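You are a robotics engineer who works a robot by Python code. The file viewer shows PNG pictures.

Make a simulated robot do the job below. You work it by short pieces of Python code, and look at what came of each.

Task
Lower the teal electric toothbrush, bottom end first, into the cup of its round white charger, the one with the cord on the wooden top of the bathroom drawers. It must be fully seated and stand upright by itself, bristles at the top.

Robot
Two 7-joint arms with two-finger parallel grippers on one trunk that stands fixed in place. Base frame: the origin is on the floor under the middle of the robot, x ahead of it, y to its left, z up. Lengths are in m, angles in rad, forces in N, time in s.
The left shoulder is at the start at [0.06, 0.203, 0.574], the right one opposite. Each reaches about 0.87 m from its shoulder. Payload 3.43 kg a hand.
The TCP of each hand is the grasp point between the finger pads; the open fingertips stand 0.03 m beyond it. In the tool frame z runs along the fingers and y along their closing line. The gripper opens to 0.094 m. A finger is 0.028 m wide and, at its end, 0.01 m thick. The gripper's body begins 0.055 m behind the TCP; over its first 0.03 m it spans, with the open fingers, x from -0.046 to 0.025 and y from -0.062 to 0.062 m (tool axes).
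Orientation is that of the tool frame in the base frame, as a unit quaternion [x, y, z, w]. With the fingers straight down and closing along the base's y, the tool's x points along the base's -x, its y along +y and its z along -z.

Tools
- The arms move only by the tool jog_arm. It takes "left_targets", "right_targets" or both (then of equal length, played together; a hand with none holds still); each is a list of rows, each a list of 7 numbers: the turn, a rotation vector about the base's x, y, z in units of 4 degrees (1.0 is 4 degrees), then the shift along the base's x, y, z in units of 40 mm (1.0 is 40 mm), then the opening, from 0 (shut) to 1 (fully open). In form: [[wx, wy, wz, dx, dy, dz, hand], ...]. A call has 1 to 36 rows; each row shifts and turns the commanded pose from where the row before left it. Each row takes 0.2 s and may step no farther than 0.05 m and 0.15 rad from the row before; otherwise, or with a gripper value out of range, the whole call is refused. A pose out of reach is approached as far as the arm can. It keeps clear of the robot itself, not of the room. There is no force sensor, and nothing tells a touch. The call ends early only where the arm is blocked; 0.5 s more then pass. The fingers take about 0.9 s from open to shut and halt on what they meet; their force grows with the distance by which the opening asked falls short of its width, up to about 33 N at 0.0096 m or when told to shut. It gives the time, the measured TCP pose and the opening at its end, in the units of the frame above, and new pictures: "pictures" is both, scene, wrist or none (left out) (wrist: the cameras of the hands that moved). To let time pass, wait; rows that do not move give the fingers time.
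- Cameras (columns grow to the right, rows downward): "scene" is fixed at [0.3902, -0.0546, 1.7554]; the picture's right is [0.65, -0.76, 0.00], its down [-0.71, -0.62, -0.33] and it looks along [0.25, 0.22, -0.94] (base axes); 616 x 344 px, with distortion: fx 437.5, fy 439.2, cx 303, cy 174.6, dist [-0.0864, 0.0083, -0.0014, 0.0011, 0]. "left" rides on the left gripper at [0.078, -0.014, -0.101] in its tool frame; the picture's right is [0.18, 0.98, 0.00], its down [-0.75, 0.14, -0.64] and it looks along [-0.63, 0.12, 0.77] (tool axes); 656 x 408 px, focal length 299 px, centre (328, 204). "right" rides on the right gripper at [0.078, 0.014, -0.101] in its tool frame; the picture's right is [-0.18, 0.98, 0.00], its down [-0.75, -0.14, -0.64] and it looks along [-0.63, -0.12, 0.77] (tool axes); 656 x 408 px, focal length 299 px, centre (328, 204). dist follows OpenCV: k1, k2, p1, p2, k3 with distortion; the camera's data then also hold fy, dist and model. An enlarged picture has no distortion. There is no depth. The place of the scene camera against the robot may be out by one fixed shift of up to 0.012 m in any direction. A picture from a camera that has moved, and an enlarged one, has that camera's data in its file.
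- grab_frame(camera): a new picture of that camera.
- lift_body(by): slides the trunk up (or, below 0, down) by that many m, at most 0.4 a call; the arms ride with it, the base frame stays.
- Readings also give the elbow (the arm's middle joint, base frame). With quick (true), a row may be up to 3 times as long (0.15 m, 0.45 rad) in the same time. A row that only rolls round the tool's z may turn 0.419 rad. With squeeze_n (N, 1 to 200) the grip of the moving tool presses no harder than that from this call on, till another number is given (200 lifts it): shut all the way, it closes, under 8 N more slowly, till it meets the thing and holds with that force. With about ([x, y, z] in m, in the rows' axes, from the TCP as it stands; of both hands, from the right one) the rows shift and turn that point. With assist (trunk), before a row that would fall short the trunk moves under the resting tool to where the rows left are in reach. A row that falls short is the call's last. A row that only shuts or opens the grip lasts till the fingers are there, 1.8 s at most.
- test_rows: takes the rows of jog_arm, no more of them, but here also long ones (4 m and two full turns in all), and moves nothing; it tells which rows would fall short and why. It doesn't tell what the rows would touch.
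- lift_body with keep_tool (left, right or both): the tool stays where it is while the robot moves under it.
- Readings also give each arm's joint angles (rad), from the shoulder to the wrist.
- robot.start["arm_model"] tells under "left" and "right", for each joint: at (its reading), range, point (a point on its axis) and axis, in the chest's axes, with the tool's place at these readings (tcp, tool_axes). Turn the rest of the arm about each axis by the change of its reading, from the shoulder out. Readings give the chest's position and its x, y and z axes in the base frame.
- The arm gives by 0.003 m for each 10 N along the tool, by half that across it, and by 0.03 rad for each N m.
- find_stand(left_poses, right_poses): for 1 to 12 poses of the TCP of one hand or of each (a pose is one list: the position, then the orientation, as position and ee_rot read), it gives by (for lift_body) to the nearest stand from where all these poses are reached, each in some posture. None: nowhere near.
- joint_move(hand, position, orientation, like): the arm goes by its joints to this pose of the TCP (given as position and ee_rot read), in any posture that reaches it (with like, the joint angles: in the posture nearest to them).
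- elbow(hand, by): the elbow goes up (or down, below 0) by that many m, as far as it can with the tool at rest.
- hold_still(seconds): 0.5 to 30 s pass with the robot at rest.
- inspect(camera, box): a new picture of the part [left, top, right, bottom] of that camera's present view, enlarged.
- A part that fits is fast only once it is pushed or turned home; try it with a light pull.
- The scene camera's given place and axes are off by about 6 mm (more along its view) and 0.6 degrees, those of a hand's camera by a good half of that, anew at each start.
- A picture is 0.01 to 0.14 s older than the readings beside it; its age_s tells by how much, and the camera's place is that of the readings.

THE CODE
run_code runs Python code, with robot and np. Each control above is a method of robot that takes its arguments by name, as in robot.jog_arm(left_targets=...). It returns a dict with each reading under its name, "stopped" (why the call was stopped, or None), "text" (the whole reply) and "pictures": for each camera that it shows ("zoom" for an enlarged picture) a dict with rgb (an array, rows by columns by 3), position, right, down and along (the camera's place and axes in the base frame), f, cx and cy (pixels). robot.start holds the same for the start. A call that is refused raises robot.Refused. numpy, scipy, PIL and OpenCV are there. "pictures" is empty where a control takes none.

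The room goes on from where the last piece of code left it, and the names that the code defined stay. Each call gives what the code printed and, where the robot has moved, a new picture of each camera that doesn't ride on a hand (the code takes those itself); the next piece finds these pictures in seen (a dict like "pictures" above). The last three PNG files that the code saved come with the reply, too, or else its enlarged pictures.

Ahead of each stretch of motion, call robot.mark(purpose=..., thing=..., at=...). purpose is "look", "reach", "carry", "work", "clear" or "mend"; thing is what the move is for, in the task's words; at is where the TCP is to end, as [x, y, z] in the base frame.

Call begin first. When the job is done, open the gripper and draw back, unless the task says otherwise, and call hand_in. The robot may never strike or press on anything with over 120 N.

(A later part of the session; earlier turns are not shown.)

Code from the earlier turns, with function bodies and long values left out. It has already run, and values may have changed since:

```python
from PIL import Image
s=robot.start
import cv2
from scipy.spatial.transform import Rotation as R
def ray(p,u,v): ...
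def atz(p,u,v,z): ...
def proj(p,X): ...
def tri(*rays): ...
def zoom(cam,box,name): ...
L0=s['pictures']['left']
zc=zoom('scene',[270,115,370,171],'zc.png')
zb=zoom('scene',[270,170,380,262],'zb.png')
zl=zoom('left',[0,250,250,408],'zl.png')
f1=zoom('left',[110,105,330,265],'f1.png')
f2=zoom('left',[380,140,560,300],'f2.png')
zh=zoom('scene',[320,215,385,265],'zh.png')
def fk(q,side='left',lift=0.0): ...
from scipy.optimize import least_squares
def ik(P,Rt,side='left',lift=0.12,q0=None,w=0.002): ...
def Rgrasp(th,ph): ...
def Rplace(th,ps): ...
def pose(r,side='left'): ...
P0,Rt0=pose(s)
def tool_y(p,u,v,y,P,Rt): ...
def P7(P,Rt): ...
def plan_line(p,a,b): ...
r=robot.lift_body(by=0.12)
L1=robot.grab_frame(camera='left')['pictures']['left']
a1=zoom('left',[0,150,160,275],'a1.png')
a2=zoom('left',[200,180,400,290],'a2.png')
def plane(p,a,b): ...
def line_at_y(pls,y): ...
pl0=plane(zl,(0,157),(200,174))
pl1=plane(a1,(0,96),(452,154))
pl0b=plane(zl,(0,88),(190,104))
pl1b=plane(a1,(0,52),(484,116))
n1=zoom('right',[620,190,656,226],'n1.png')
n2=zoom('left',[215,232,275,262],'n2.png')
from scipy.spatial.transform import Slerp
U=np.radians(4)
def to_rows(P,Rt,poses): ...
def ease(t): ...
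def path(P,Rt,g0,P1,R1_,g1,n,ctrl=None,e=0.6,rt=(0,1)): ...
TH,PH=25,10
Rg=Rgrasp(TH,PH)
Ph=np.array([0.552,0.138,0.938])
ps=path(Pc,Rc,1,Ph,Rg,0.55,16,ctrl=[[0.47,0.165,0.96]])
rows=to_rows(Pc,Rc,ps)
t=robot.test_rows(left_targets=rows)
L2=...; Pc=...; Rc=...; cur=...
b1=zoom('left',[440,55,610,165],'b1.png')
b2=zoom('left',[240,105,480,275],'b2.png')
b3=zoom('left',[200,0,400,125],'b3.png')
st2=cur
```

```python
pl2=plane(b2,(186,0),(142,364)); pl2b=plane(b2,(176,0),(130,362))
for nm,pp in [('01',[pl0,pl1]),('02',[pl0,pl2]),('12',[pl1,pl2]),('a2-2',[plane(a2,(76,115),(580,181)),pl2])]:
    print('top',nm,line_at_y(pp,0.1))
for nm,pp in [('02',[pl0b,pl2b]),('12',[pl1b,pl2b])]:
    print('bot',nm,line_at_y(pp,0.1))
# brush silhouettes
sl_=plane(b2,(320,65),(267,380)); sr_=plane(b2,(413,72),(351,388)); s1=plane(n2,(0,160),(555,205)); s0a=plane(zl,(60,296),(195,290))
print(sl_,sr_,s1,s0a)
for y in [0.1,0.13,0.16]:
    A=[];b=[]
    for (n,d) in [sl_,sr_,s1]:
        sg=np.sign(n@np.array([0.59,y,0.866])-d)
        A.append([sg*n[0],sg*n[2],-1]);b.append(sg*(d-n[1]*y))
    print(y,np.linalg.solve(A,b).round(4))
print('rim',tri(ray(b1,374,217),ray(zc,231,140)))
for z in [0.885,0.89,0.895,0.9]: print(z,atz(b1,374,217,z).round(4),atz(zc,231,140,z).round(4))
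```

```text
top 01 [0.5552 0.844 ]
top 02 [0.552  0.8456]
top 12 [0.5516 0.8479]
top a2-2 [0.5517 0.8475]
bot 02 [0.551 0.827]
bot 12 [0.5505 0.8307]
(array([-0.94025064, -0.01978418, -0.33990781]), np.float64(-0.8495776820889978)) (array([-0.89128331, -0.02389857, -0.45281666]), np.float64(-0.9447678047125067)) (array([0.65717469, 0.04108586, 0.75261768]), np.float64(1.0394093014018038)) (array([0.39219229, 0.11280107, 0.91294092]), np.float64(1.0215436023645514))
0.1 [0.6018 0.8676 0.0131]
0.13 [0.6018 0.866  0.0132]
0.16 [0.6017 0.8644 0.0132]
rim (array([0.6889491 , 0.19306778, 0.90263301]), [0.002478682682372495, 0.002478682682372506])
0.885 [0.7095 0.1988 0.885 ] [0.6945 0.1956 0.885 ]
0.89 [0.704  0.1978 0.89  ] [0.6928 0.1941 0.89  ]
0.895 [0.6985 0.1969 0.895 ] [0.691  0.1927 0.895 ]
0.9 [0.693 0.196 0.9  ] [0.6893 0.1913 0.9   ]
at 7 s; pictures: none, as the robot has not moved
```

```python
# nominal camera in tool frame
Cn=np.array([0.078,-0.014,-0.101])
Rcam0=np.c_[L0['right'],L0['down'],L0['along']]
Rct=Rt0.T@Rcam0; Ct=Rt0.T@(L0['position']-P0)
P2,Rt2=pose(st2);Rct2=Rt2.T@np.c_[L2['right'],L2['down'],L2['along']];Ct2=Rt2.T@(L2['position']-P2)
print(Rct.round(4),Ct,Rct2.round(4),Ct2,sep='\n')
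def tray(p,u,v):
    d=Rct@np.array([(u-p['cx'])/p['f'],(v-p['cy'])/p['f'],1]);return Ct.copy(),d/np.linalg.norm(d)
def fing(sg,a,b):
    o1,d1=tray(*a);o2,d2=tray(*b)
    X,e=tri((o1-[0,sg*0.0471,0],d1),(o2-[0,sg*0.02595,0],d2));return X.round(4),np.round(e,5)
print('L tip',fing(-1,(f1,360,43),(b2,129,58)))
print('L stepo',fing(-1,(f1,219,110),(b2,21,124)))
print('L stepi',fing(-1,(f1,262,107),(b2,54,122)))
print('R tip',fing(1,(f2,215,36),(b2,389,102)))
print('R far',fing(1,(f2,167,140),(b2,355,205)))
print('R stepo',fing(1,(f2,331,133),(b2,489,193)))
print('R stepi',fing(1,(f2,303,125),(b2,458,182)))
print('R rail',fing(1,(f2,186,212),(b2,360,268)))
g1=zoom('left',[215,118,325,212],'g1.png');g2=zoom('left',[350,140,460,234],'g2.png')
```

```text
[[ 0.1852 -0.7534 -0.6309]
 [ 0.9827  0.1411  0.1199]
 [-0.0014 -0.6422  0.7664]]
[ 0.07769884 -0.0146     -0.0993448 ]
[[ 0.1817 -0.7535 -0.6319]
 [ 0.9835  0.1383  0.1178]
 [-0.0013 -0.6427  0.7662]]
[ 0.07829705 -0.01176534 -0.10094097]
L tip (array([ 0.0088, -0.0006,  0.0353]), array([7.e-05, 7.e-05]))
L stepo (array([ 0.0089, -0.0148,  0.0053]), array([2.e-05, 2.e-05]))
L stepi (array([ 0.0068, -0.0105,  0.011 ]), array([0.00014, 0.00014]))
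R tip (array([0.0104, 0.0013, 0.0325]), array([6.e-05, 6.e-05]))
R far (array([-0.0189,  0.0028,  0.0358]), array([0.00026, 0.00026]))
R stepo (array([0.0082, 0.0175, 0.0079]), array([5.e-05, 5.e-05]))
R stepi (array([0.0114, 0.0093, 0.0044]), array([0.00019, 0.00019]))
R rail (array([-0.0152, -0.0004,  0.0086]), array([0.00017, 0.00017]))
at 7 s; pictures: g1.png, g2.png
```

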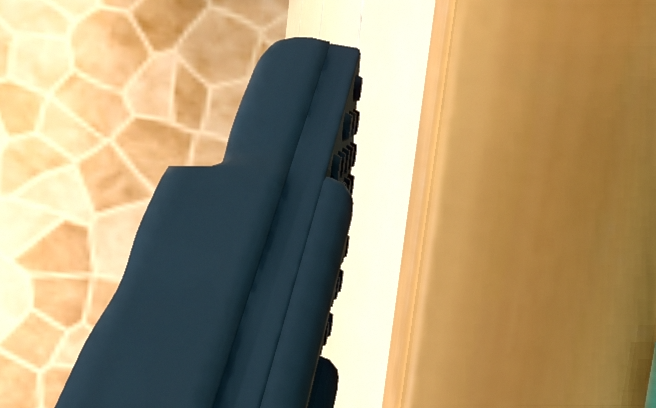

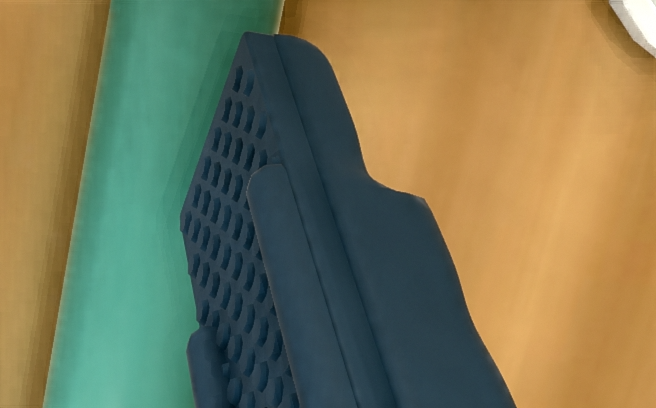

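```python
for n,p in [('L2',L2),('b1',b1),('g1',g1)]: print(n,p['position'],p['right'],p['down'],p['along'],p['age_s'])
print('L1',L1['position'],L1['right'],L1['down'],L1['along'])
gf=robot.grab_frame(camera='left');print({k:v for k,v in gf.items() if k!='pictures'})
def tcp_from_cam(p):
    Rc_=np.c_[p['right'],p['down'],p['along']];Rt=Rc_@RCT.T
    return p['position']-Rt@Cn,Rt
RCT=R.from_matrix((Rct+Rct2)/2).as_matrix()
for p in (L0,L1,L2,g1): print(tcp_from_cam(p)[0].round(4))
print(fk(st2['left_joint angles'],lift=0.1203)[0], Pc)
```

```text
L2 [0.5165 0.1666 1.061 ] [0.955  0.1667 0.2457] [ 0.0926 -0.9535  0.2868] [ 0.2821 -0.2511 -0.926 ] 0.023
b1 [0.5165 0.1666 1.061 ] [0.955  0.1667 0.2457] [ 0.0926 -0.9535  0.2868] [ 0.2821 -0.2511 -0.926 ] 0.023
g1 [0.5165 0.1666 1.061 ] [0.955  0.1667 0.2457] [ 0.0926 -0.9535  0.2868] [ 0.2821 -0.2511 -0.926 ] 0.023
L1 [0.3479 0.1901 1.0669] [-0.1847  0.9828  0.0016] [0.7541 0.1407 0.6415] [ 0.6303  0.1197 -0.7671]
{'stopped': None, 'text': 'taken', 'taken': ''}
[0.4247 0.2026 0.8454]
[0.4258 0.2042 0.9658]
[0.5517 0.1382 0.9408]
[0.5517 0.1382 0.9408]
[0.54869589 0.13717813 0.94409909] [0.552 0.138 0.938]
at 7 s; pictures: none, as the robot has not moved
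```

```python
from scipy.ndimage import map_coordinates, gaussian_filter
def refine(p,pts,nrm,rad=4,sig=1.0):
    im=gaussian_filter(p['rgb'].astype(float),(sig,sig,0));out=[]
    ts=np.arange(-rad,rad+.01,0.25)
    for q,n in zip(pts,nrm):
        tng=np.array([-n[1],n[0]]);prof=0
        for k in(-1,0,1):
            xy=q[None]+ts[:,None]*n[None]+k*tng
            prof=prof+np.stack([map_coordinates(im[...,c],[xy[:,1],xy[:,0]],order=1,mode='nearest') for c in range(3)],1)
        g=np.linalg.norm(np.gradient(prof,axis=0),axis=1);g=gaussian_filter(g,2)
        out.append(q+ts[np.argmax(g)]*n)
    return np.array(out)
def seg(p,a,b,n=6,rad=3):
    a,b=np.array(a,float),np.array(b,float);d=(b-a)/np.linalg.norm(b-a)
    pts=a+np.linspace(0.03,0.97,n)[:,None]*(b-a)
    return refine(p,pts,[np.array([-d[1],d[0]])]*n,rad) if rad else pts
def ell(p,pts,n=24,rad=3):
    (cx,cy),(A,B),an=cv2.fitEllipse(np.array(pts,np.float32));an=np.radians(an)
    t=np.linspace(0,2*np.pi,n,endpoint=False);M=np.array([[np.cos(an),-np.sin(an)],[np.sin(an),np.cos(an)]])
    P=np.c_[A/2*np.cos(t),B/2*np.sin(t)]@M.T+[cx,cy];N=np.c_[B*np.cos(t),A*np.sin(t)]@M.T;N/=np.linalg.norm(N,axis=1)[:,None]
    return refine(p,P,N,rad)
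def show(p,ptsl,name,sc=2):
    im=cv2.resize(p['rgb'],None,fx=sc,fy=sc,interpolation=cv2.INTER_CUBIC)
    for k,pts in enumerate(ptsl):
        for u,v in pts: cv2.circle(im,(int(round((u+.5)*sc-.5)),int(round((v+.5)*sc-.5))),2,[(255,0,0),(0,0,255),(255,0,255),(0,160,0)][k%4],-1)
    Image.fromarray(im).save(name)
rim_b1=ell(b1,[(400,129),(430,145),(444,185),(440,230),(415,275),(385,299),(360,305),(325,293),(306,260),(305,225),(320,180),(345,148),(370,133)])
rim_zc=ell(zc,[(231,99),(260,108),(276,140),(262,171),(232,181),(200,170),(187,142),(200,110)])
base_b1=np.array([(228,50),(190,74),(157,108),(131,149),(115,193),(109,238),(114,284),(130,326),(156,357)],float)
base_zc=np.array([(134,183),(141,208),(156,232),(178,250),(204,260),(231,264),(257,260),(283,250),(304,232),(319,210),(327,185)],float)
show(b1,[rim_b1,base_b1],'o1.png');show(zc,[rim_zc,base_zc],'o2.png')
bl2=seg(b2,(320,68),(268,378));br2=np.r_[seg(b2,(413,74),(410,100),2),seg(b2,(361,335),(352,386),3)]
show(b2,[bl2,br2],'o3.png')
```

```text
at 7 s; pictures: o1.png, o2.png, o3.png
```

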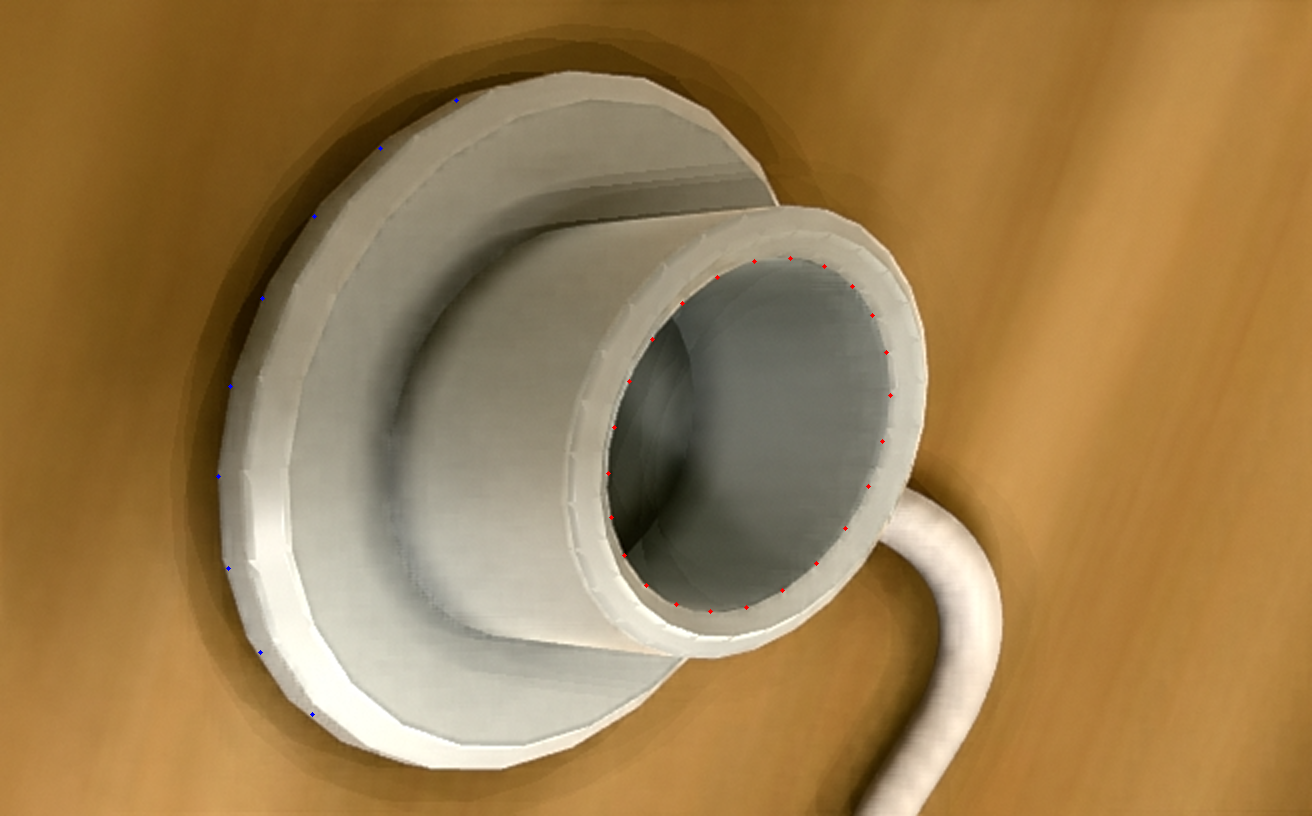

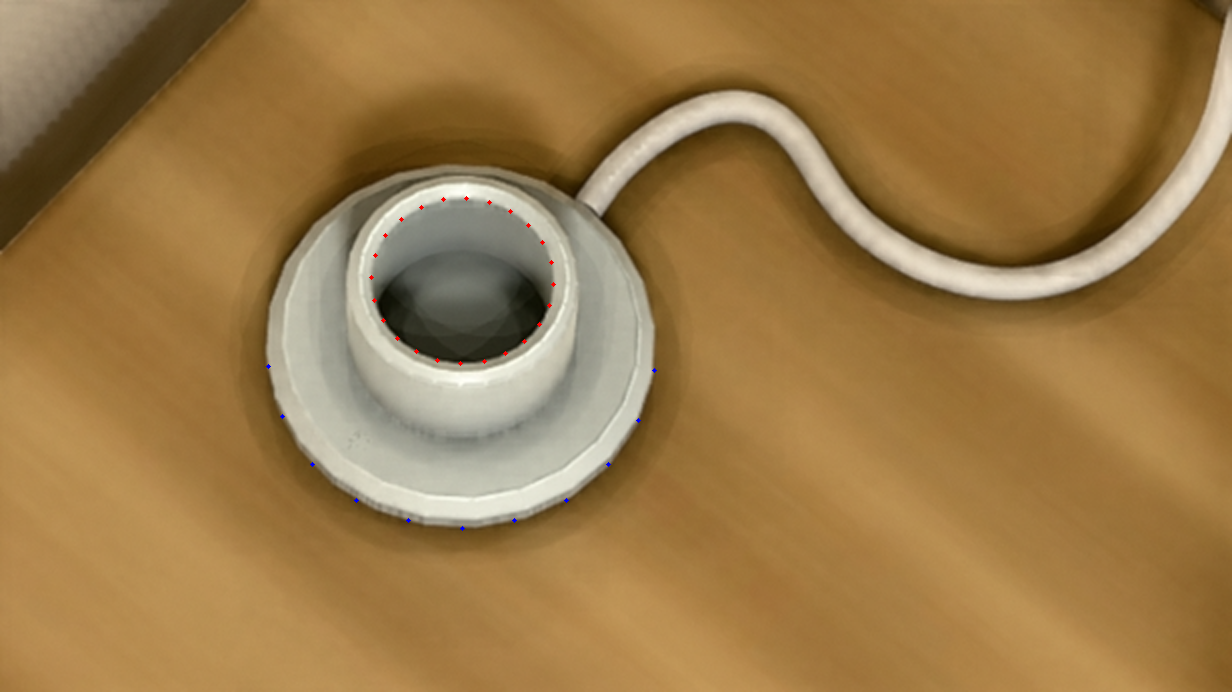

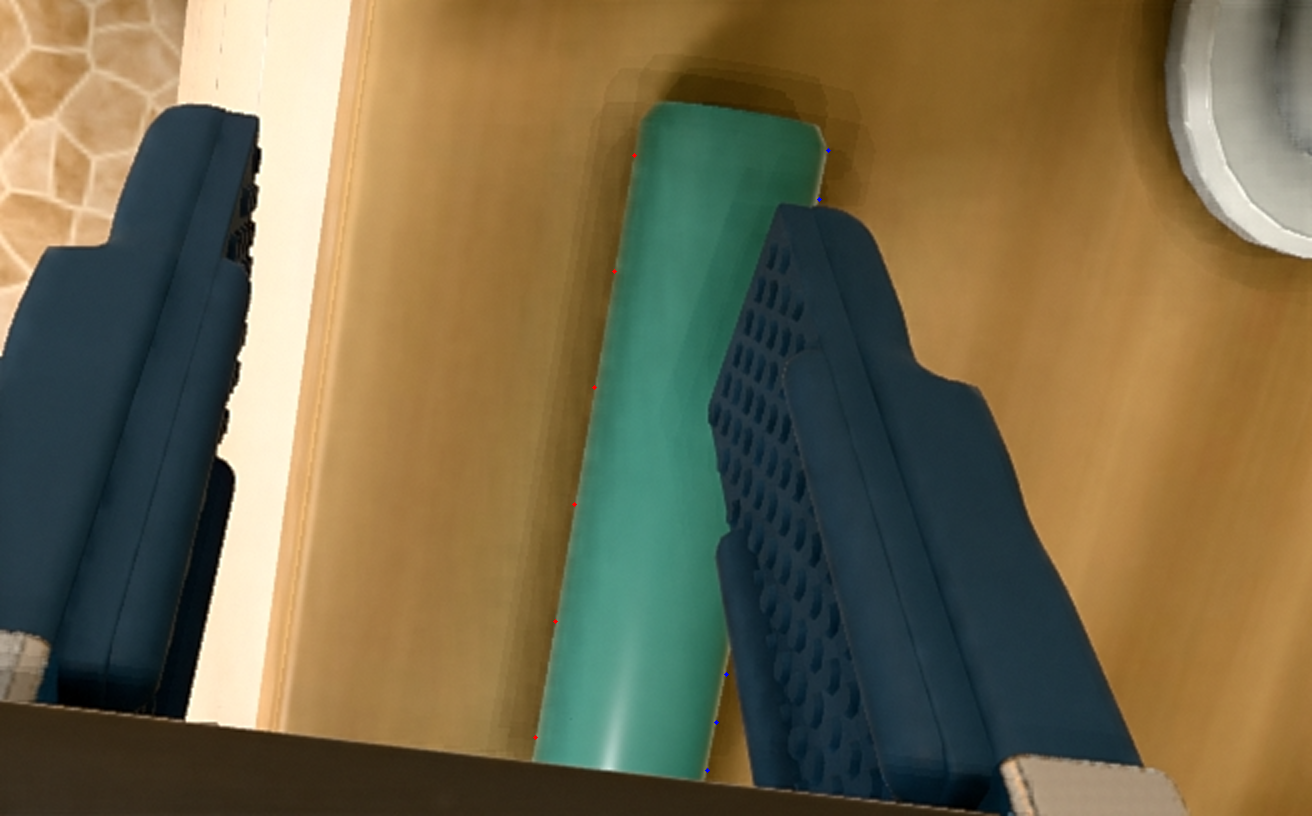

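```python
# generic bundle adjustment
PAR={}
def par(n,v,sig=None): PAR[n]=(np.atleast_1d(np.array(v,float)),None if sig is None else np.broadcast_to(np.array(sig,float),np.atleast_1d(v).shape))
par('mL',np.zeros(6),[.003]*3+[.004]*3);par('mS',np.zeros(6),[.008]*3+[.007]*3);par('mR',np.zeros(6),[.003]*3+[.004]*3)
VIEW={}
def addview(name,p,reading=None,cmd=None):
    Rc_=np.c_[p['right'],p['down'],p['along']];Rc_=R.from_matrix(Rc_).as_matrix();Rt=Rc_@RCT.T;P=p['position']-Rt@Cn
    Ps=[P];Rs=[Rt]
    if reading is not None: a,b=pose(reading);Ps.append(a);Rs.append(b)
    if cmd is not None: Ps.append(np.array(cmd))
    VIEW[name]=(np.mean(Ps,0),R.from_matrix(Rs).mean().as_matrix());par('v'+name,np.zeros(6),[.0007]*3+[.002]*3)
addview('0',L0,s);addview('1',L1,r);addview('2',L2,st2)
def vpose(X,name):
    P,Rt=VIEW[name];d=X['v'+name];return P+d[:3],R.from_rotvec(d[3:]).as_matrix()@Rt
def cam_tool(X): return Cn+X['mL'][:3],RCT@R.from_rotvec(X['mL'][3:]).as_matrix()
def rays(X,view,p,pts):
    pts=np.atleast_2d(np.array(pts,float));dc=np.c_[(pts[:,0]+.5-p['cx'])/p['f'],(pts[:,1]+.5-p['cy'])/p['f'],np.ones(len(pts))]
    if view=='T': o,Rc_=cam_tool(X)
    elif view in('S','R'):
        m=X['m'+view];o=p['position']+m[:3];Rc_=np.c_[p['right'],p['down'],p['along']]@R.from_rotvec(m[3:]).as_matrix()
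    else:
        P,Rt=vpose(X,view);c,rc=cam_tool(X);o=P+Rt@c;Rc_=Rt@rc
    d=dc@Rc_.T;return o,d/np.linalg.norm(d,axis=1)[:,None]
def d_line(o,d,a,u):
    n=np.cross(d,u);n/=np.linalg.norm(n,axis=1)[:,None];return n@(a-o)
def d_circ(o,d,c,r):
    Q=o+d*((c[2]-o[2])/d[:,2])[:,None];v=Q[:,:2]-c[:2];rr=np.linalg.norm(v,axis=1)
    tg=np.c_[-v[:,1],v[:,0],0*rr]/rr[:,None];a=np.c_[c[:2]+v/rr[:,None]*r,np.full(len(rr),c[2])]
    n=np.cross(d,tg);n/=np.linalg.norm(n,axis=1)[:,None];return np.sum(n*(a-o),1)
def d_pt(o,d,P): return np.cross(d[0],P-o)
par('tab',[0.551,0.848,0.0,0.019]);par('br',[0.602,0.862,0,0,0.0135,0.17]);par('ch',[0.70,0.197,0.045,0.016,0.034])
par('hd',[0.6,-0.05,0.863])
par('tip',[0.0137,0.03,0.001],[0.0008,0.0008,0.001]);par('gap',[0.0942,0.0519],0.0002)
OBS=[]
def ob(n,f,sig): OBS.append((n,f,sig))
def edge(X,low=0): t=X['tab'];return np.array([t[0],0.1,t[1]-0.0005-low*t[3]]),np.array([t[2],1,0])
for v,p,a,b,low in [('0',zl,(0,157),(200,174),0),('1',a1,(0,96),(452,154),0),('1',a2,(76,115),(580,181),0),('2',b2,(186,0),(142,364),0),('2',b3,(373,0),(325,408),0),
    ('0',zl,(0,88),(190,104),1),('1',a1,(0,52),(484,116),1),('1',a2,(88,77),(575,145),1),('2',b2,(176,0),(130,362),1),('2',b3,(360,20),(309,408),1),('S',zb,(8,60),(310,338),1)]:
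    pts=seg(p,a,b,3,rad=2 if low else 0)
    ob('edge%s%d'%(v,low),lambda X,v=v,p=p,pts=pts,low=low:d_line(*rays(X,v,p,pts),*edge(X,low)),0.0006)
def axis(X): b=X['br'];u=np.array([b[2],1,b[3]]);return np.array([b[0],0.12,b[1]]),u/np.linalg.norm(u)
def sil(v,p,pts,sig=0.0002): ob('sil'+v,lambda X:np.abs(d_line(*rays(X,v,p,pts),*axis(X)))-X['br'][4],sig)
sil('2',b2,bl2);sil('2',b2,br2);sil('1',n2,seg(n2,(0,160),(555,205),4),0.0003)
sil('S',zb,seg(zb,(172,41),(280,122),4),0.0005);sil('S',zb,seg(zb,(143,76),(255,165),4),0.0005)
ob('rest',lambda X:[X['br'][1]+X['br'][3]*0.05-X['br'][4]-X['tab'][1]],0.0005)
ob('tilt',lambda X:[X['br'][3]+0.008],0.012)
def hd(X): a,u=axis(X);return X['hd']
ob('hd1',lambda X:d_pt(*rays(X,'1',a1,[(95,291)]),X['hd']),0.001);ob('hdS',lambda X:d_pt(*rays(X,'S',zh,[(396,251)]),X['hd']),0.001)
ob('hdx',lambda X:[X['hd'][0]-(X['br'][0]+X['br'][2]*(X['hd'][1]-0.12))],0.003)
def endpt(v,p,q,sig):
    def f(X):
        o,d=rays(X,v,p,[q]);a,u=axis(X);Q,_=tri((o,d[0]),(a,u));return [Q[1]-X['br'][5]]
    ob('end'+v,f,sig)
endpt('2',b2,(331,52),0.0005);endpt('2',b2,(408,63),0.0005);endpt('1',n2,(590,228),0.0008);endpt('S',zb,(141,68),0.001);endpt('S',zb,(165,39),0.001)
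def rimc(X): c=X['ch'];return np.array([c[0],c[1],X['tab'][1]+c[2]]),c[3]
def basec(X): c=X['ch'];return np.array([c[0],c[1],X['tab'][1]]),c[4]
ob('rim2',lambda X:d_circ(*rays(X,'2',b1,rim_b1),*rimc(X)),0.0004);ob('rimS',lambda X:d_circ(*rays(X,'S',zc,rim_zc),*rimc(X)),0.0006)
ob('base2',lambda X:d_circ(*rays(X,'2',b1,base_b1),*basec(X)),0.0004);ob('baseS',lambda X:d_circ(*rays(X,'S',zc,base_zc),*basec(X)),0.0006)
def tip(X,sx,sy,k): t=X['tip'];return np.array([sx*t[0],sy*(X['gap'][k]/2+t[2]),t[1]])
for p,q,sx,sy,k in [(f1,(360,43),1,-1,0),(f2,(215,36),1,1,0),(f2,(167,140),-1,1,0),(g1,(359,49),1,-1,1),(g2,(245,32),1,1,1),(g2,(180,218),-1,1,1)]:
    ob('tip',lambda X,p=p,q=q,sx=sx,sy=sy,k=k:d_pt(*rays(X,'T',p,[q]),tip(X,sx,sy,k)),0.0004)
def solve(X0=None,verbose=True):
    names=list(PAR);sz=[len(PAR[n][0]) for n in names];ix=np.cumsum([0]+sz)
    un=lambda x:{n:x[ix[i]:ix[i+1]] for i,n in enumerate(names)}
    def F(x):
        X=un(x);o=[np.asarray(f(X))/sg for n,f,sg in OBS]
        o+=[(X[n]-PAR[n][0])/PAR[n][1] for n in names if PAR[n][1] is not None];return np.concatenate(o)
    x0=np.concatenate([X0[n] if X0 and n in X0 and len(X0[n])==len(PAR[n][0]) else PAR[n][0] for n in names])
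    o=least_squares(F,x0,x_scale=0.001);X=un(o.x);C=np.linalg.pinv(o.jac.T@o.jac);SD=un(np.sqrt(np.diag(C)))
    if verbose:
        print('cost',o.cost,len(o.fun))
        for n in names: print(n,X[n].round(4),'+-',(SD[n]*1000).round(1))
        print([(n,round(float(np.sqrt(np.mean(np.square(f(X)))))*1000,2)) for n,f,sg in OBS])
    return X
np.set_printoptions(suppress=True,linewidth=160)
X=solve()
```

```text
cost 73.81502811084013 197
mL [ 0.0033 -0.0004 -0.0006 -0.0018 -0.0056  0.0024] +- [1.  0.5 1.5 3.2 2.9 2.7]
mS [-0.0028 -0.0061 -0.0006  0.0192  0.0058 -0.016 ] +- [4.4 4.8 5.3 4.8 4.8 3.9]
mR [ 0. -0.  0. -0.  0. -0.] +- [3. 3. 3. 4. 4. 4.]
v0 [ 0.0001 -0.      0.0004 -0.0002 -0.0003 -0.    ] +- [0.7 0.7 0.6 1.9 2.  2. ]
v1 [ 0.      0.0003 -0.0006  0.0027  0.0011 -0.0013] +- [0.6 0.6 0.6 1.8 1.9 1.7]
v2 [-0.0002 -0.0003  0.0002 -0.0017  0.0029  0.0006] +- [0.7 0.6 0.7 1.9 1.9 1.8]
tab [0.5464 0.8503 0.0027 0.0183] +- [1.  1.8 3.7 0.4]
br [ 0.6003  0.8647 -0.0144 -0.0191  0.0138  0.171 ] +- [1.1 1.9 5.1 8.3 0.1 0.7]
ch [0.7114 0.2005 0.031  0.0163 0.0352] +- [1.7 0.9 0.5 0.1 0.3]
hd [ 0.6023 -0.0533  0.8688] +- [1.7 1.7 2.7]
tip [0.0135 0.0299 0.0007] +- [0.2 0.8 0.4]
gap [0.0941 0.0519] +- [0.2 0.2]
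[('edge00', 0.28), ('edge10', 0.21), ('edge10', 0.63), ('edge20', 1.78), ('edge20', 0.73), ('edge01', 0.57), ('edge11', 0.12), ('edge11', 0.11), ('edge21', 0.37), ('edge21', 0.23), ('edgeS1', 2.19), ('sil2', 0.16), ('sil2', 0.14), ('sil1', 0.22), ('silS', 0.58), ('silS', 0.82), ('rest', 0.41), ('tilt', 11.07), ('hd1', 0.74), ('hdS', 0.72), ('hdx', 0.54), ('end2', 0.02), ('end2', 0.4), ('end1', 0.04), ('endS', 0.93), ('endS', 0.81), ('rim2', 0.06), ('rimS', 0.2), ('base2', 0.22), ('baseS', 0.35), ('tip', 0.13), ('tip', 0.09), ('tip', 0.15), ('tip', 0.09), ('tip', 0.11), ('tip', 0.1)]
at 7 s; pictures: none, as the robot has not moved
```

```python
def mproj(X,view,p,Q):
    Q=np.atleast_2d(Q)
    if view=='T': o,Rc_=cam_tool(X)
    elif view in('S','R'):
        m=X['m'+view];o=p['position']+m[:3];Rc_=np.c_[p['right'],p['down'],p['along']]@R.from_rotvec(m[3:]).as_matrix()
    else:
        P,Rt=vpose(X,view);c,rc=cam_tool(X);o=P+Rt@c;Rc_=Rt@rc
    q=(Q-o)@Rc_;return np.c_[p['cx']-.5+p['f']*q[:,0]/q[:,2],p['cy']-.5+p['f']*q[:,1]/q[:,2]]
def epts(X,low): a,u=edge(X,low);return a+np.linspace(-0.25,0.17,60)[:,None]*u
def cpts(c,r,n=36): t=np.linspace(0,2*np.pi,n,endpoint=False);return c+r*np.c_[np.cos(t),np.sin(t),0*t]
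show(b2,[mproj(X,'2',b2,epts(X,0)),mproj(X,'2',b2,epts(X,1))],'o1.png')
show(zb,[mproj(X,'S',zb,epts(X,0)),mproj(X,'S',zb,epts(X,1))],'o2.png')
c,ri=rimc(X)
show(b1,[mproj(X,'2',b1,cpts(c,ri)),mproj(X,'2',b1,cpts(*basec(X))),mproj(X,'2',b1,cpts(c-[0,0,0.026],ri))],'o3.png')
```

```text
at 7 s; pictures: o1.png, o2.png, o3.png
```

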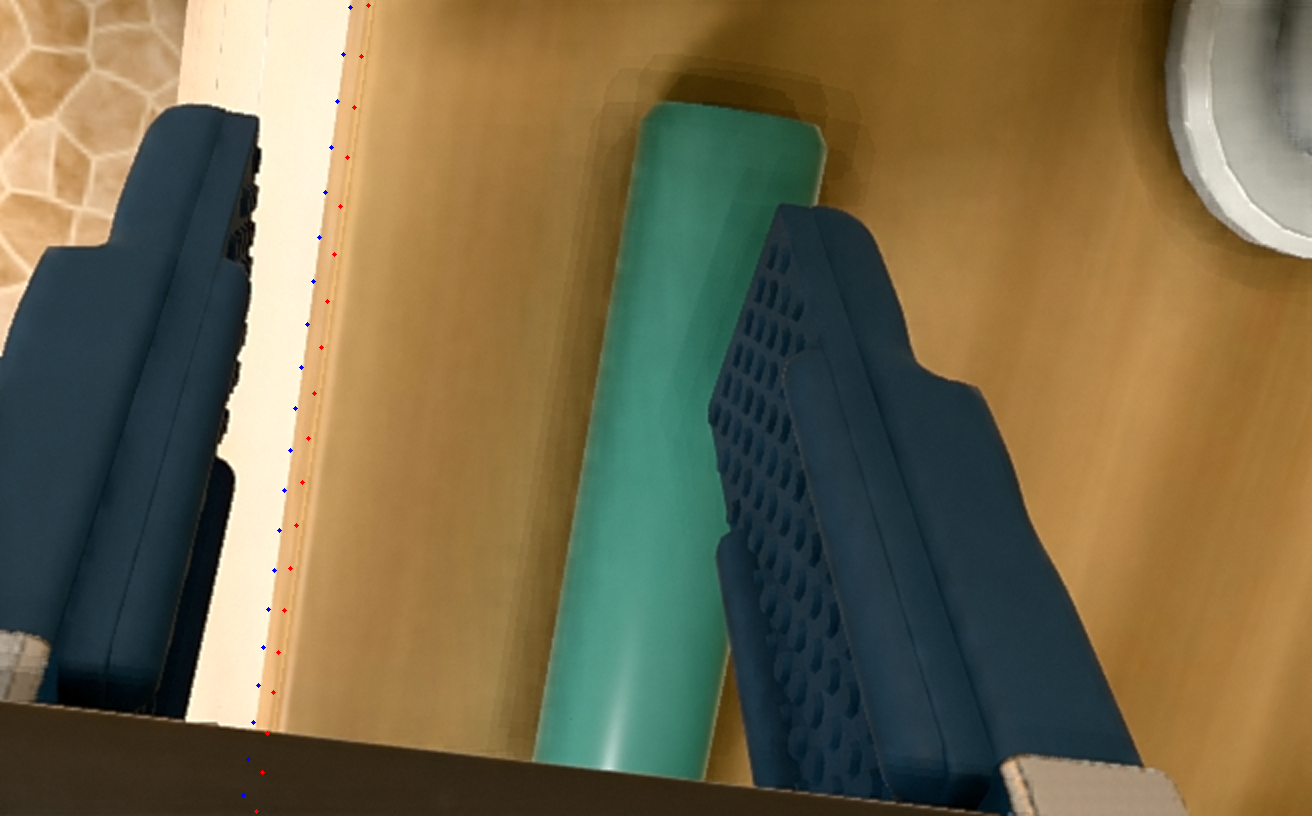

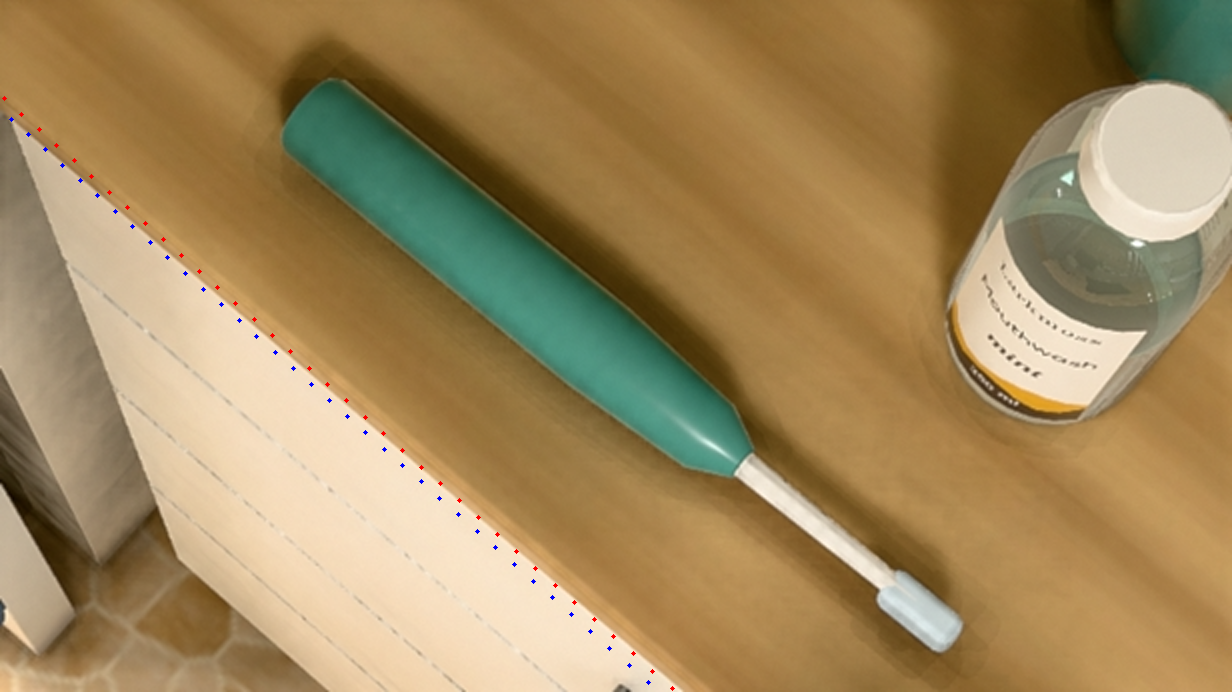

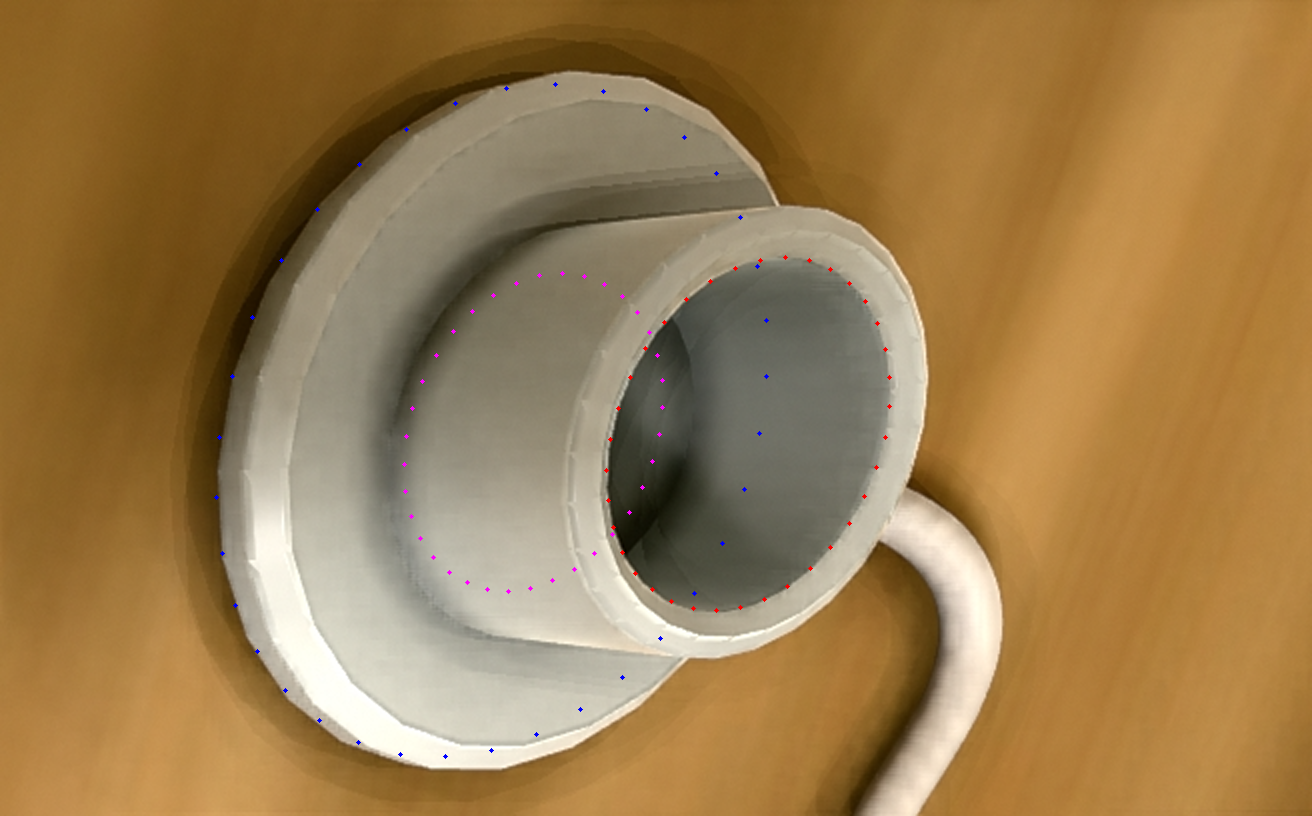

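```python
OBS[:]=[o for o in OBS if not o[0].startswith('edge')]
par('bev',[0.001],0.001)
def edge(X,low=0): t=X['tab'];return np.array([t[0]+(0 if low else X['bev'][0]),0.1,t[1]-low*t[3]]),np.array([t[2],1,0])
for v,p,a,b,low in [('0',zl,(0,157),(200,174),0),('1',a1,(0,96),(452,154),0),('1',a2,(76,115),(580,181),0),('2',b2,(184,0),(139.5,364),0),('2',b3,(373,0),(325,408),0),
    ('0',zl,(0,88),(190,104),1),('1',a1,(0,52),(484,116),1),('1',a2,(88,77),(575,145),1),('2',b2,(176,0),(130,362),1),('2',b3,(360,20),(309,408),1),('S',zb,(8,59),(342,345),1)]:
    pts=seg(p,a,b,3,rad=3 if low else 0)
    ob('edge%s%d'%(v,low),lambda X,v=v,p=p,pts=pts,low=low:d_line(*rays(X,v,p,pts),*edge(X,low)),0.0006)
X=solve()
```

```text
cost 21.103784056718272 198
mL [ 0.0025 -0.0004 -0.0004  0.0013 -0.0048 -0.0001] +- [1.  0.5 1.5 3.3 2.9 2.7]
mS [ 0.003  -0.0042  0.0125  0.0094  0.0025 -0.0033] +- [4.4 4.8 5.4 4.8 4.8 3.9]
mR [ 0. -0. -0. -0. -0.  0.] +- [3. 3. 3. 4. 4. 4.]
v0 [ 0.0002  0.      0.0005 -0.0004 -0.0005  0.0002] +- [0.7 0.7 0.6 1.9 2.  2. ]
v1 [-0.      0.0001 -0.0003  0.0008  0.0009 -0.0004] +- [0.6 0.6 0.6 1.8 1.9 1.7]
v2 [-0.0002 -0.0001 -0.0002 -0.0006  0.0016  0.0002] +- [0.7 0.6 0.7 1.9 1.9 1.8]
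tab [ 0.547   0.8488 -0.0054  0.0178] +- [1.  1.8 3.7 0.5]
br [ 0.6001  0.8647 -0.0088 -0.0341  0.0138  0.1716] +- [1.1 1.9 5.1 8.3 0.1 0.7]
ch [0.7131 0.2014 0.0304 0.0164 0.0359] +- [1.7 0.9 0.5 0.1 0.4]
hd [ 0.6009 -0.0533  0.8694] +- [1.7 1.7 2.7]
tip [0.0134 0.03   0.0006] +- [0.2 0.8 0.4]
gap [0.0941 0.052 ] +- [0.2 0.2]
bev [0.0005] +- [0.3]
[('sil2', 0.07), ('sil2', 0.1), ('sil1', 0.19), ('silS', 0.29), ('silS', 0.39), ('rest', 0.42), ('tilt', 26.08), ('hd1', 0.25), ('hdS', 0.29), ('hdx', 0.69), ('end2', 0.17), ('end2', 0.22), ('end1', 0.43), ('endS', 0.29), ('endS', 0.19), ('rim2', 0.05), ('rimS', 0.11), ('base2', 0.18), ('baseS', 0.28), ('tip', 0.14), ('tip', 0.04), ('tip', 0.18), ('tip', 0.12), ('tip', 0.11), ('tip', 0.11), ('edge00', 0.12), ('edge10', 0.12), ('edge10', 0.54), ('edge20', 0.56), ('edge20', 0.52), ('edge01', 0.51), ('edge11', 0.14), ('edge11', 0.13), ('edge21', 0.17), ('edge21', 0.1), ('edgeS1', 0.18)]
at 7 s; pictures: none, as the robot has not moved
```

```python
def grasp_pose(X,th=25,ph=10,s_u=0.062,gap=0.04,clear=0.0015):
    a,u=axis(X);b=-u; end=a+u*(X['br'][5]-0.12)/u[1]
    yv=np.array([np.cos(np.radians(ph)),0,np.sin(np.radians(ph))]);yv-=b*(b@yv);yv/=np.linalg.norm(yv)
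    n=np.cross(yv,b); n*=-np.sign(n[2])
    t=np.radians(th);z=n*np.cos(t)-b*np.sin(t);x=np.cross(yv,z);Rt=np.c_[x,yv,z]
    P=end+b*s_u-Rt@np.array([-0.0135,0,0.03])
    low=(P+Rt@np.array([-0.0135,-(gap/2+0.008),0.03]))[2]
    h=(low-X['tab'][1]-clear)/-n[2]
    return P+n*h,Rt,n,h
Pg,Rg,nn,h=grasp_pose(X,th=26);print(Pg,Rg,nn,h,sep='\n')
Ppre=Pg-nn*0.011
Pnow=np.array([0.552,0.138,0.9398])   # commanded pose as it is reached
ps=path(Pnow,Rc,0.55,Ppre,Rg,0.43,8,ctrl=[Pg-nn*0.052+[-0.003,0.008,0],Pg-nn*0.04])
for p,r_,g in ps:
    c=p+r_@np.array([-0.0135,g*0.0942/2,0.03]);print(p.round(4),'far tip',c.round(4),'dist to brush',round(float(np.hypot(c[0]-0.6,c[2]-0.865)-0.0138),4))
rows=to_rows(Pnow,Rc,ps)
print(robot.test_rows(left_targets=rows+to_rows(Ppre,Rg,[(Pg,Rg,0.43)]))['text'])
```

```text
[0.59621016 0.10933881 0.88758574]
[[-0.08395664  0.9847845   0.15215379]
 [ 0.91227813  0.01453438  0.40931329]
 [ 0.40087392  0.17317115 -0.89961761]]
[ 0.17355909 -0.03202806 -0.98430252]
0.01004858279817072
[0.5589 0.1339 0.9394] far tip [0.5897 0.1343 0.9114] dist to brush 0.0337
[0.5679 0.1281 0.9379] far tip [0.598  0.1286 0.9099] dist to brush 0.0311
[0.5765 0.1222 0.9348] far tip [0.6058 0.1226 0.9065] dist to brush 0.0281
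[0.5833 0.1171 0.9294] far tip [0.6118 0.1174 0.901 ] dist to brush 0.0241
[0.5881 0.1133 0.922 ] far tip [0.6156 0.1137 0.8934] dist to brush 0.0186
[0.5912 0.1111 0.9132] far tip [0.6179 0.1114 0.8845] dist to brush 0.0126
[0.5931 0.11   0.9046] far tip [0.6192 0.1103 0.8758] dist to brush 0.0082
[0.5943 0.1097 0.8984] far tip [0.6199 0.1099 0.8695] dist to brush 0.0066
left hand would fall short: row 4 (row 4: joint 6 at its end (1 is at the shoulder); short by 0.009 m and 0.0 rad; another posture of the arm reaches the last pose; with assist the robot looks for a place from which the rows are in reach)
at 7 s; pictures: scene
```

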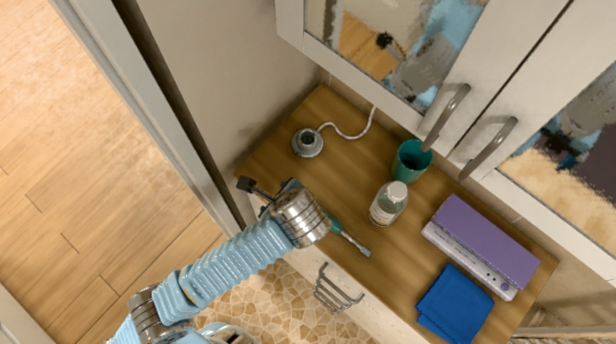

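```python
Pg,Rg,nn,h=grasp_pose(X,th=26,ph=12);print(Pg,nn,h)
Ppre=Pg-nn*0.011
ps=path(Pnow,Rc,0.55,Ppre,Rg,0.43,8,ctrl=[Pg-nn*0.043+[-0.008,0.01,0],Pg-nn*0.033],rt=(0,0.6))
dm=[]
for p,r_,g in ps:
    for sy in(1,-1):
        c=p+r_@np.array([-0.0135,sy*g*0.0942/2,0.03]);dm.append(round(float(np.hypot(c[0]-0.6,c[2]-0.865)-0.0138),4))
print(dm)
rows=to_rows(Pnow,Rc,ps)
t=robot.test_rows(left_targets=rows+to_rows(Ppre,Rg,[(Pg,Rg,0.43)]))['text'];print(t)
if 'every row' in t and min(dm)>0.005:
    robot.mark(purpose='reach',thing='teal electric toothbrush',at=[float(v) for v in Pg])
    cur=robot.jog_arm(left_targets=rows);print(cur['text'])
    Pc,Rc=Ppre,Rg; st3=cur
    L3=robot.grab_frame(camera='left')['pictures']['left'];Image.fromarray(L3['rgb']).save('l.png')
    p,r_=pose(cur);print(p-Pc,R.from_matrix(r_@Rc.T).as_rotvec(),tcp_from_cam(L3)[0]-Pc)
    c1=zoom('left',[220,10,460,260],'c1.png')
```

```text
[0.59523858 0.10935552 0.88832591] [ 0.20780851 -0.03150152 -0.97766215] 0.009136413776447474
[0.0324, 0.0573, 0.0278, 0.0481, 0.0233, 0.0378, 0.0191, 0.0279, 0.0149, 0.019, 0.0109, 0.0122, 0.008, 0.0079, 0.0067, 0.0064]
every row is in reach
clock: 8.6
left_position: [0.5907, 0.1095, 0.8997]
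left_ee_rot: [0.668, 0.708, 0.217, -0.075]
left_finger_gap: 0.041
left_joint angles: [-0.67, 0.812, -0.389, 0.595, -0.531, 1.843, -1.295]
left_elbow: [0.2813, 0.1254, 0.9484]
right_position: [0.4244, -0.2031, 0.978]
right_ee_rot: [0.001, 1.0, 0.001, 0.0]
right_finger_gap: 0.0942
right_joint angles: [-0.956, 0.269, -0.754, 1.035, -0.175, 1.977, 0.15]
right_elbow: [0.1478, -0.2377, 1.0241]
left joints allow a turn about the tool's z of: [1.745, -4.538]
trunk travel left (down, up): [-0.249, 0.001]
chest position: [0.0027, -0.0006, 0.6924]
chest axes: [[1.0, 0.0, -0.0024], [0.0, 1.0, 0.0005], [0.0024, -0.0005, 1.0]]
[-0.00225269 -0.00020204  0.00061981] [-0.00215338  0.00034998 -0.00257192] [-0.00294043 -0.00043537  0.00078216]
at 9 s; pictures: scene, l.png, c1.png
```

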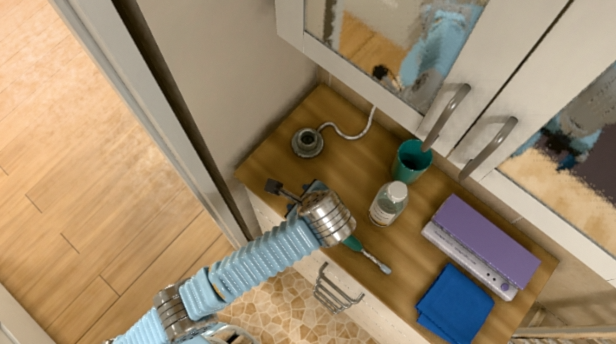

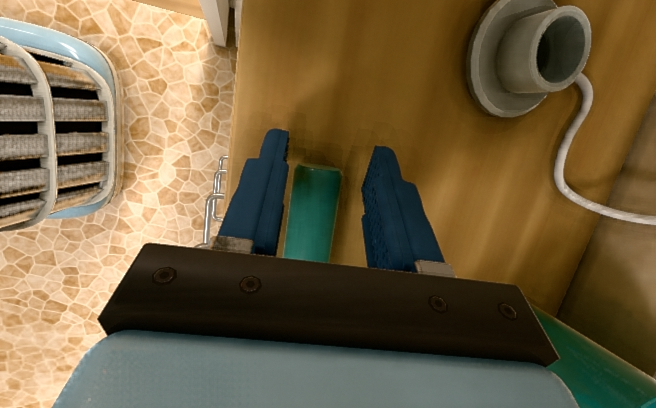

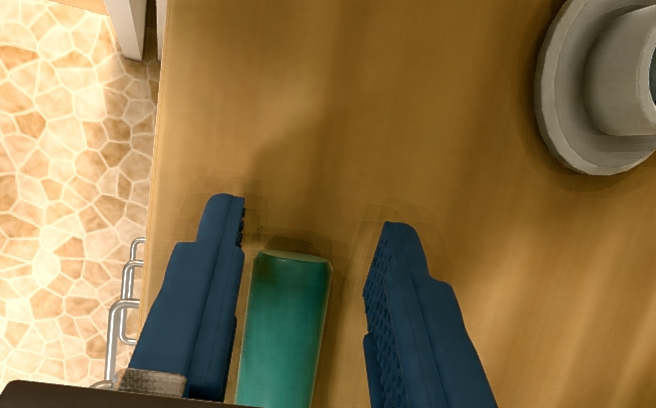

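```python
c2=zoom('left',[260,140,380,270],'c2.png')
c3=zoom('left',[450,0,620,125],'c3.png')
zh2=zoom('scene',[335,225,415,285],'zh2.png')
zc2=zoom('scene',[270,115,370,171],'/tmp/zc2.png')
print(np.abs(zc2['rgb'].astype(float)-zc['rgb']).mean())
```

```text
23.714338888471836
at 9 s; pictures: c3.png, zh2.png, zc2.png
```

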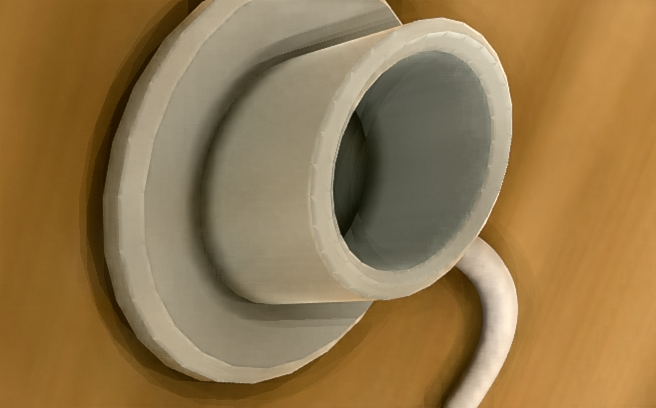

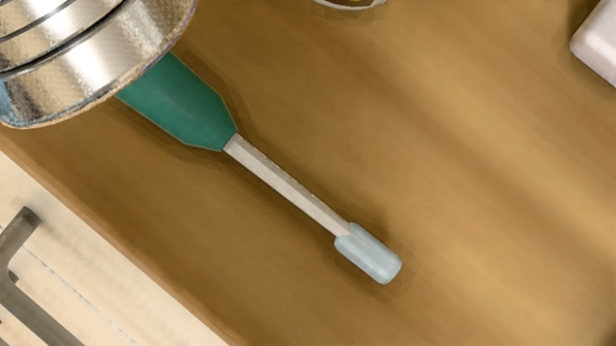

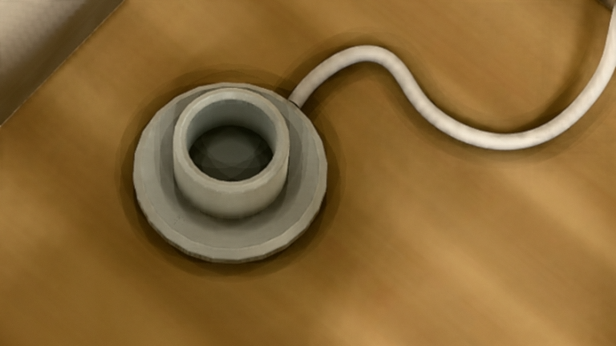

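```python
addview('3',L3,st3)
rim_c3=ell(c3,[(435,51),(470,65),(490,110),(487,165),(460,225),(420,262),(390,270),(352,250),(333,200),(338,145),(365,90),(400,60)])
base_c3=np.array([(160,58),(132,101),(112,148),(104,198),(104,245),(113,290),(135,330)],float)
ob('rim3',lambda X:d_circ(*rays(X,'3',c3,rim_c3),*rimc(X)),0.0004);ob('base3',lambda X:d_circ(*rays(X,'3',c3,base_c3),*basec(X)),0.0005)
e3=seg(c1,(166,5),(139,330),3)
ob('edge31',lambda X:d_line(*rays(X,'3',c1,e3),*edge(X,1)),0.0006)
show(c3,[rim_c3,base_c3],'o1.png');show(c1,[e3],'o2.png');show(c2,[],'o3.png')
```

```text
at 9 s; pictures: o1.png, o2.png, o3.png
```

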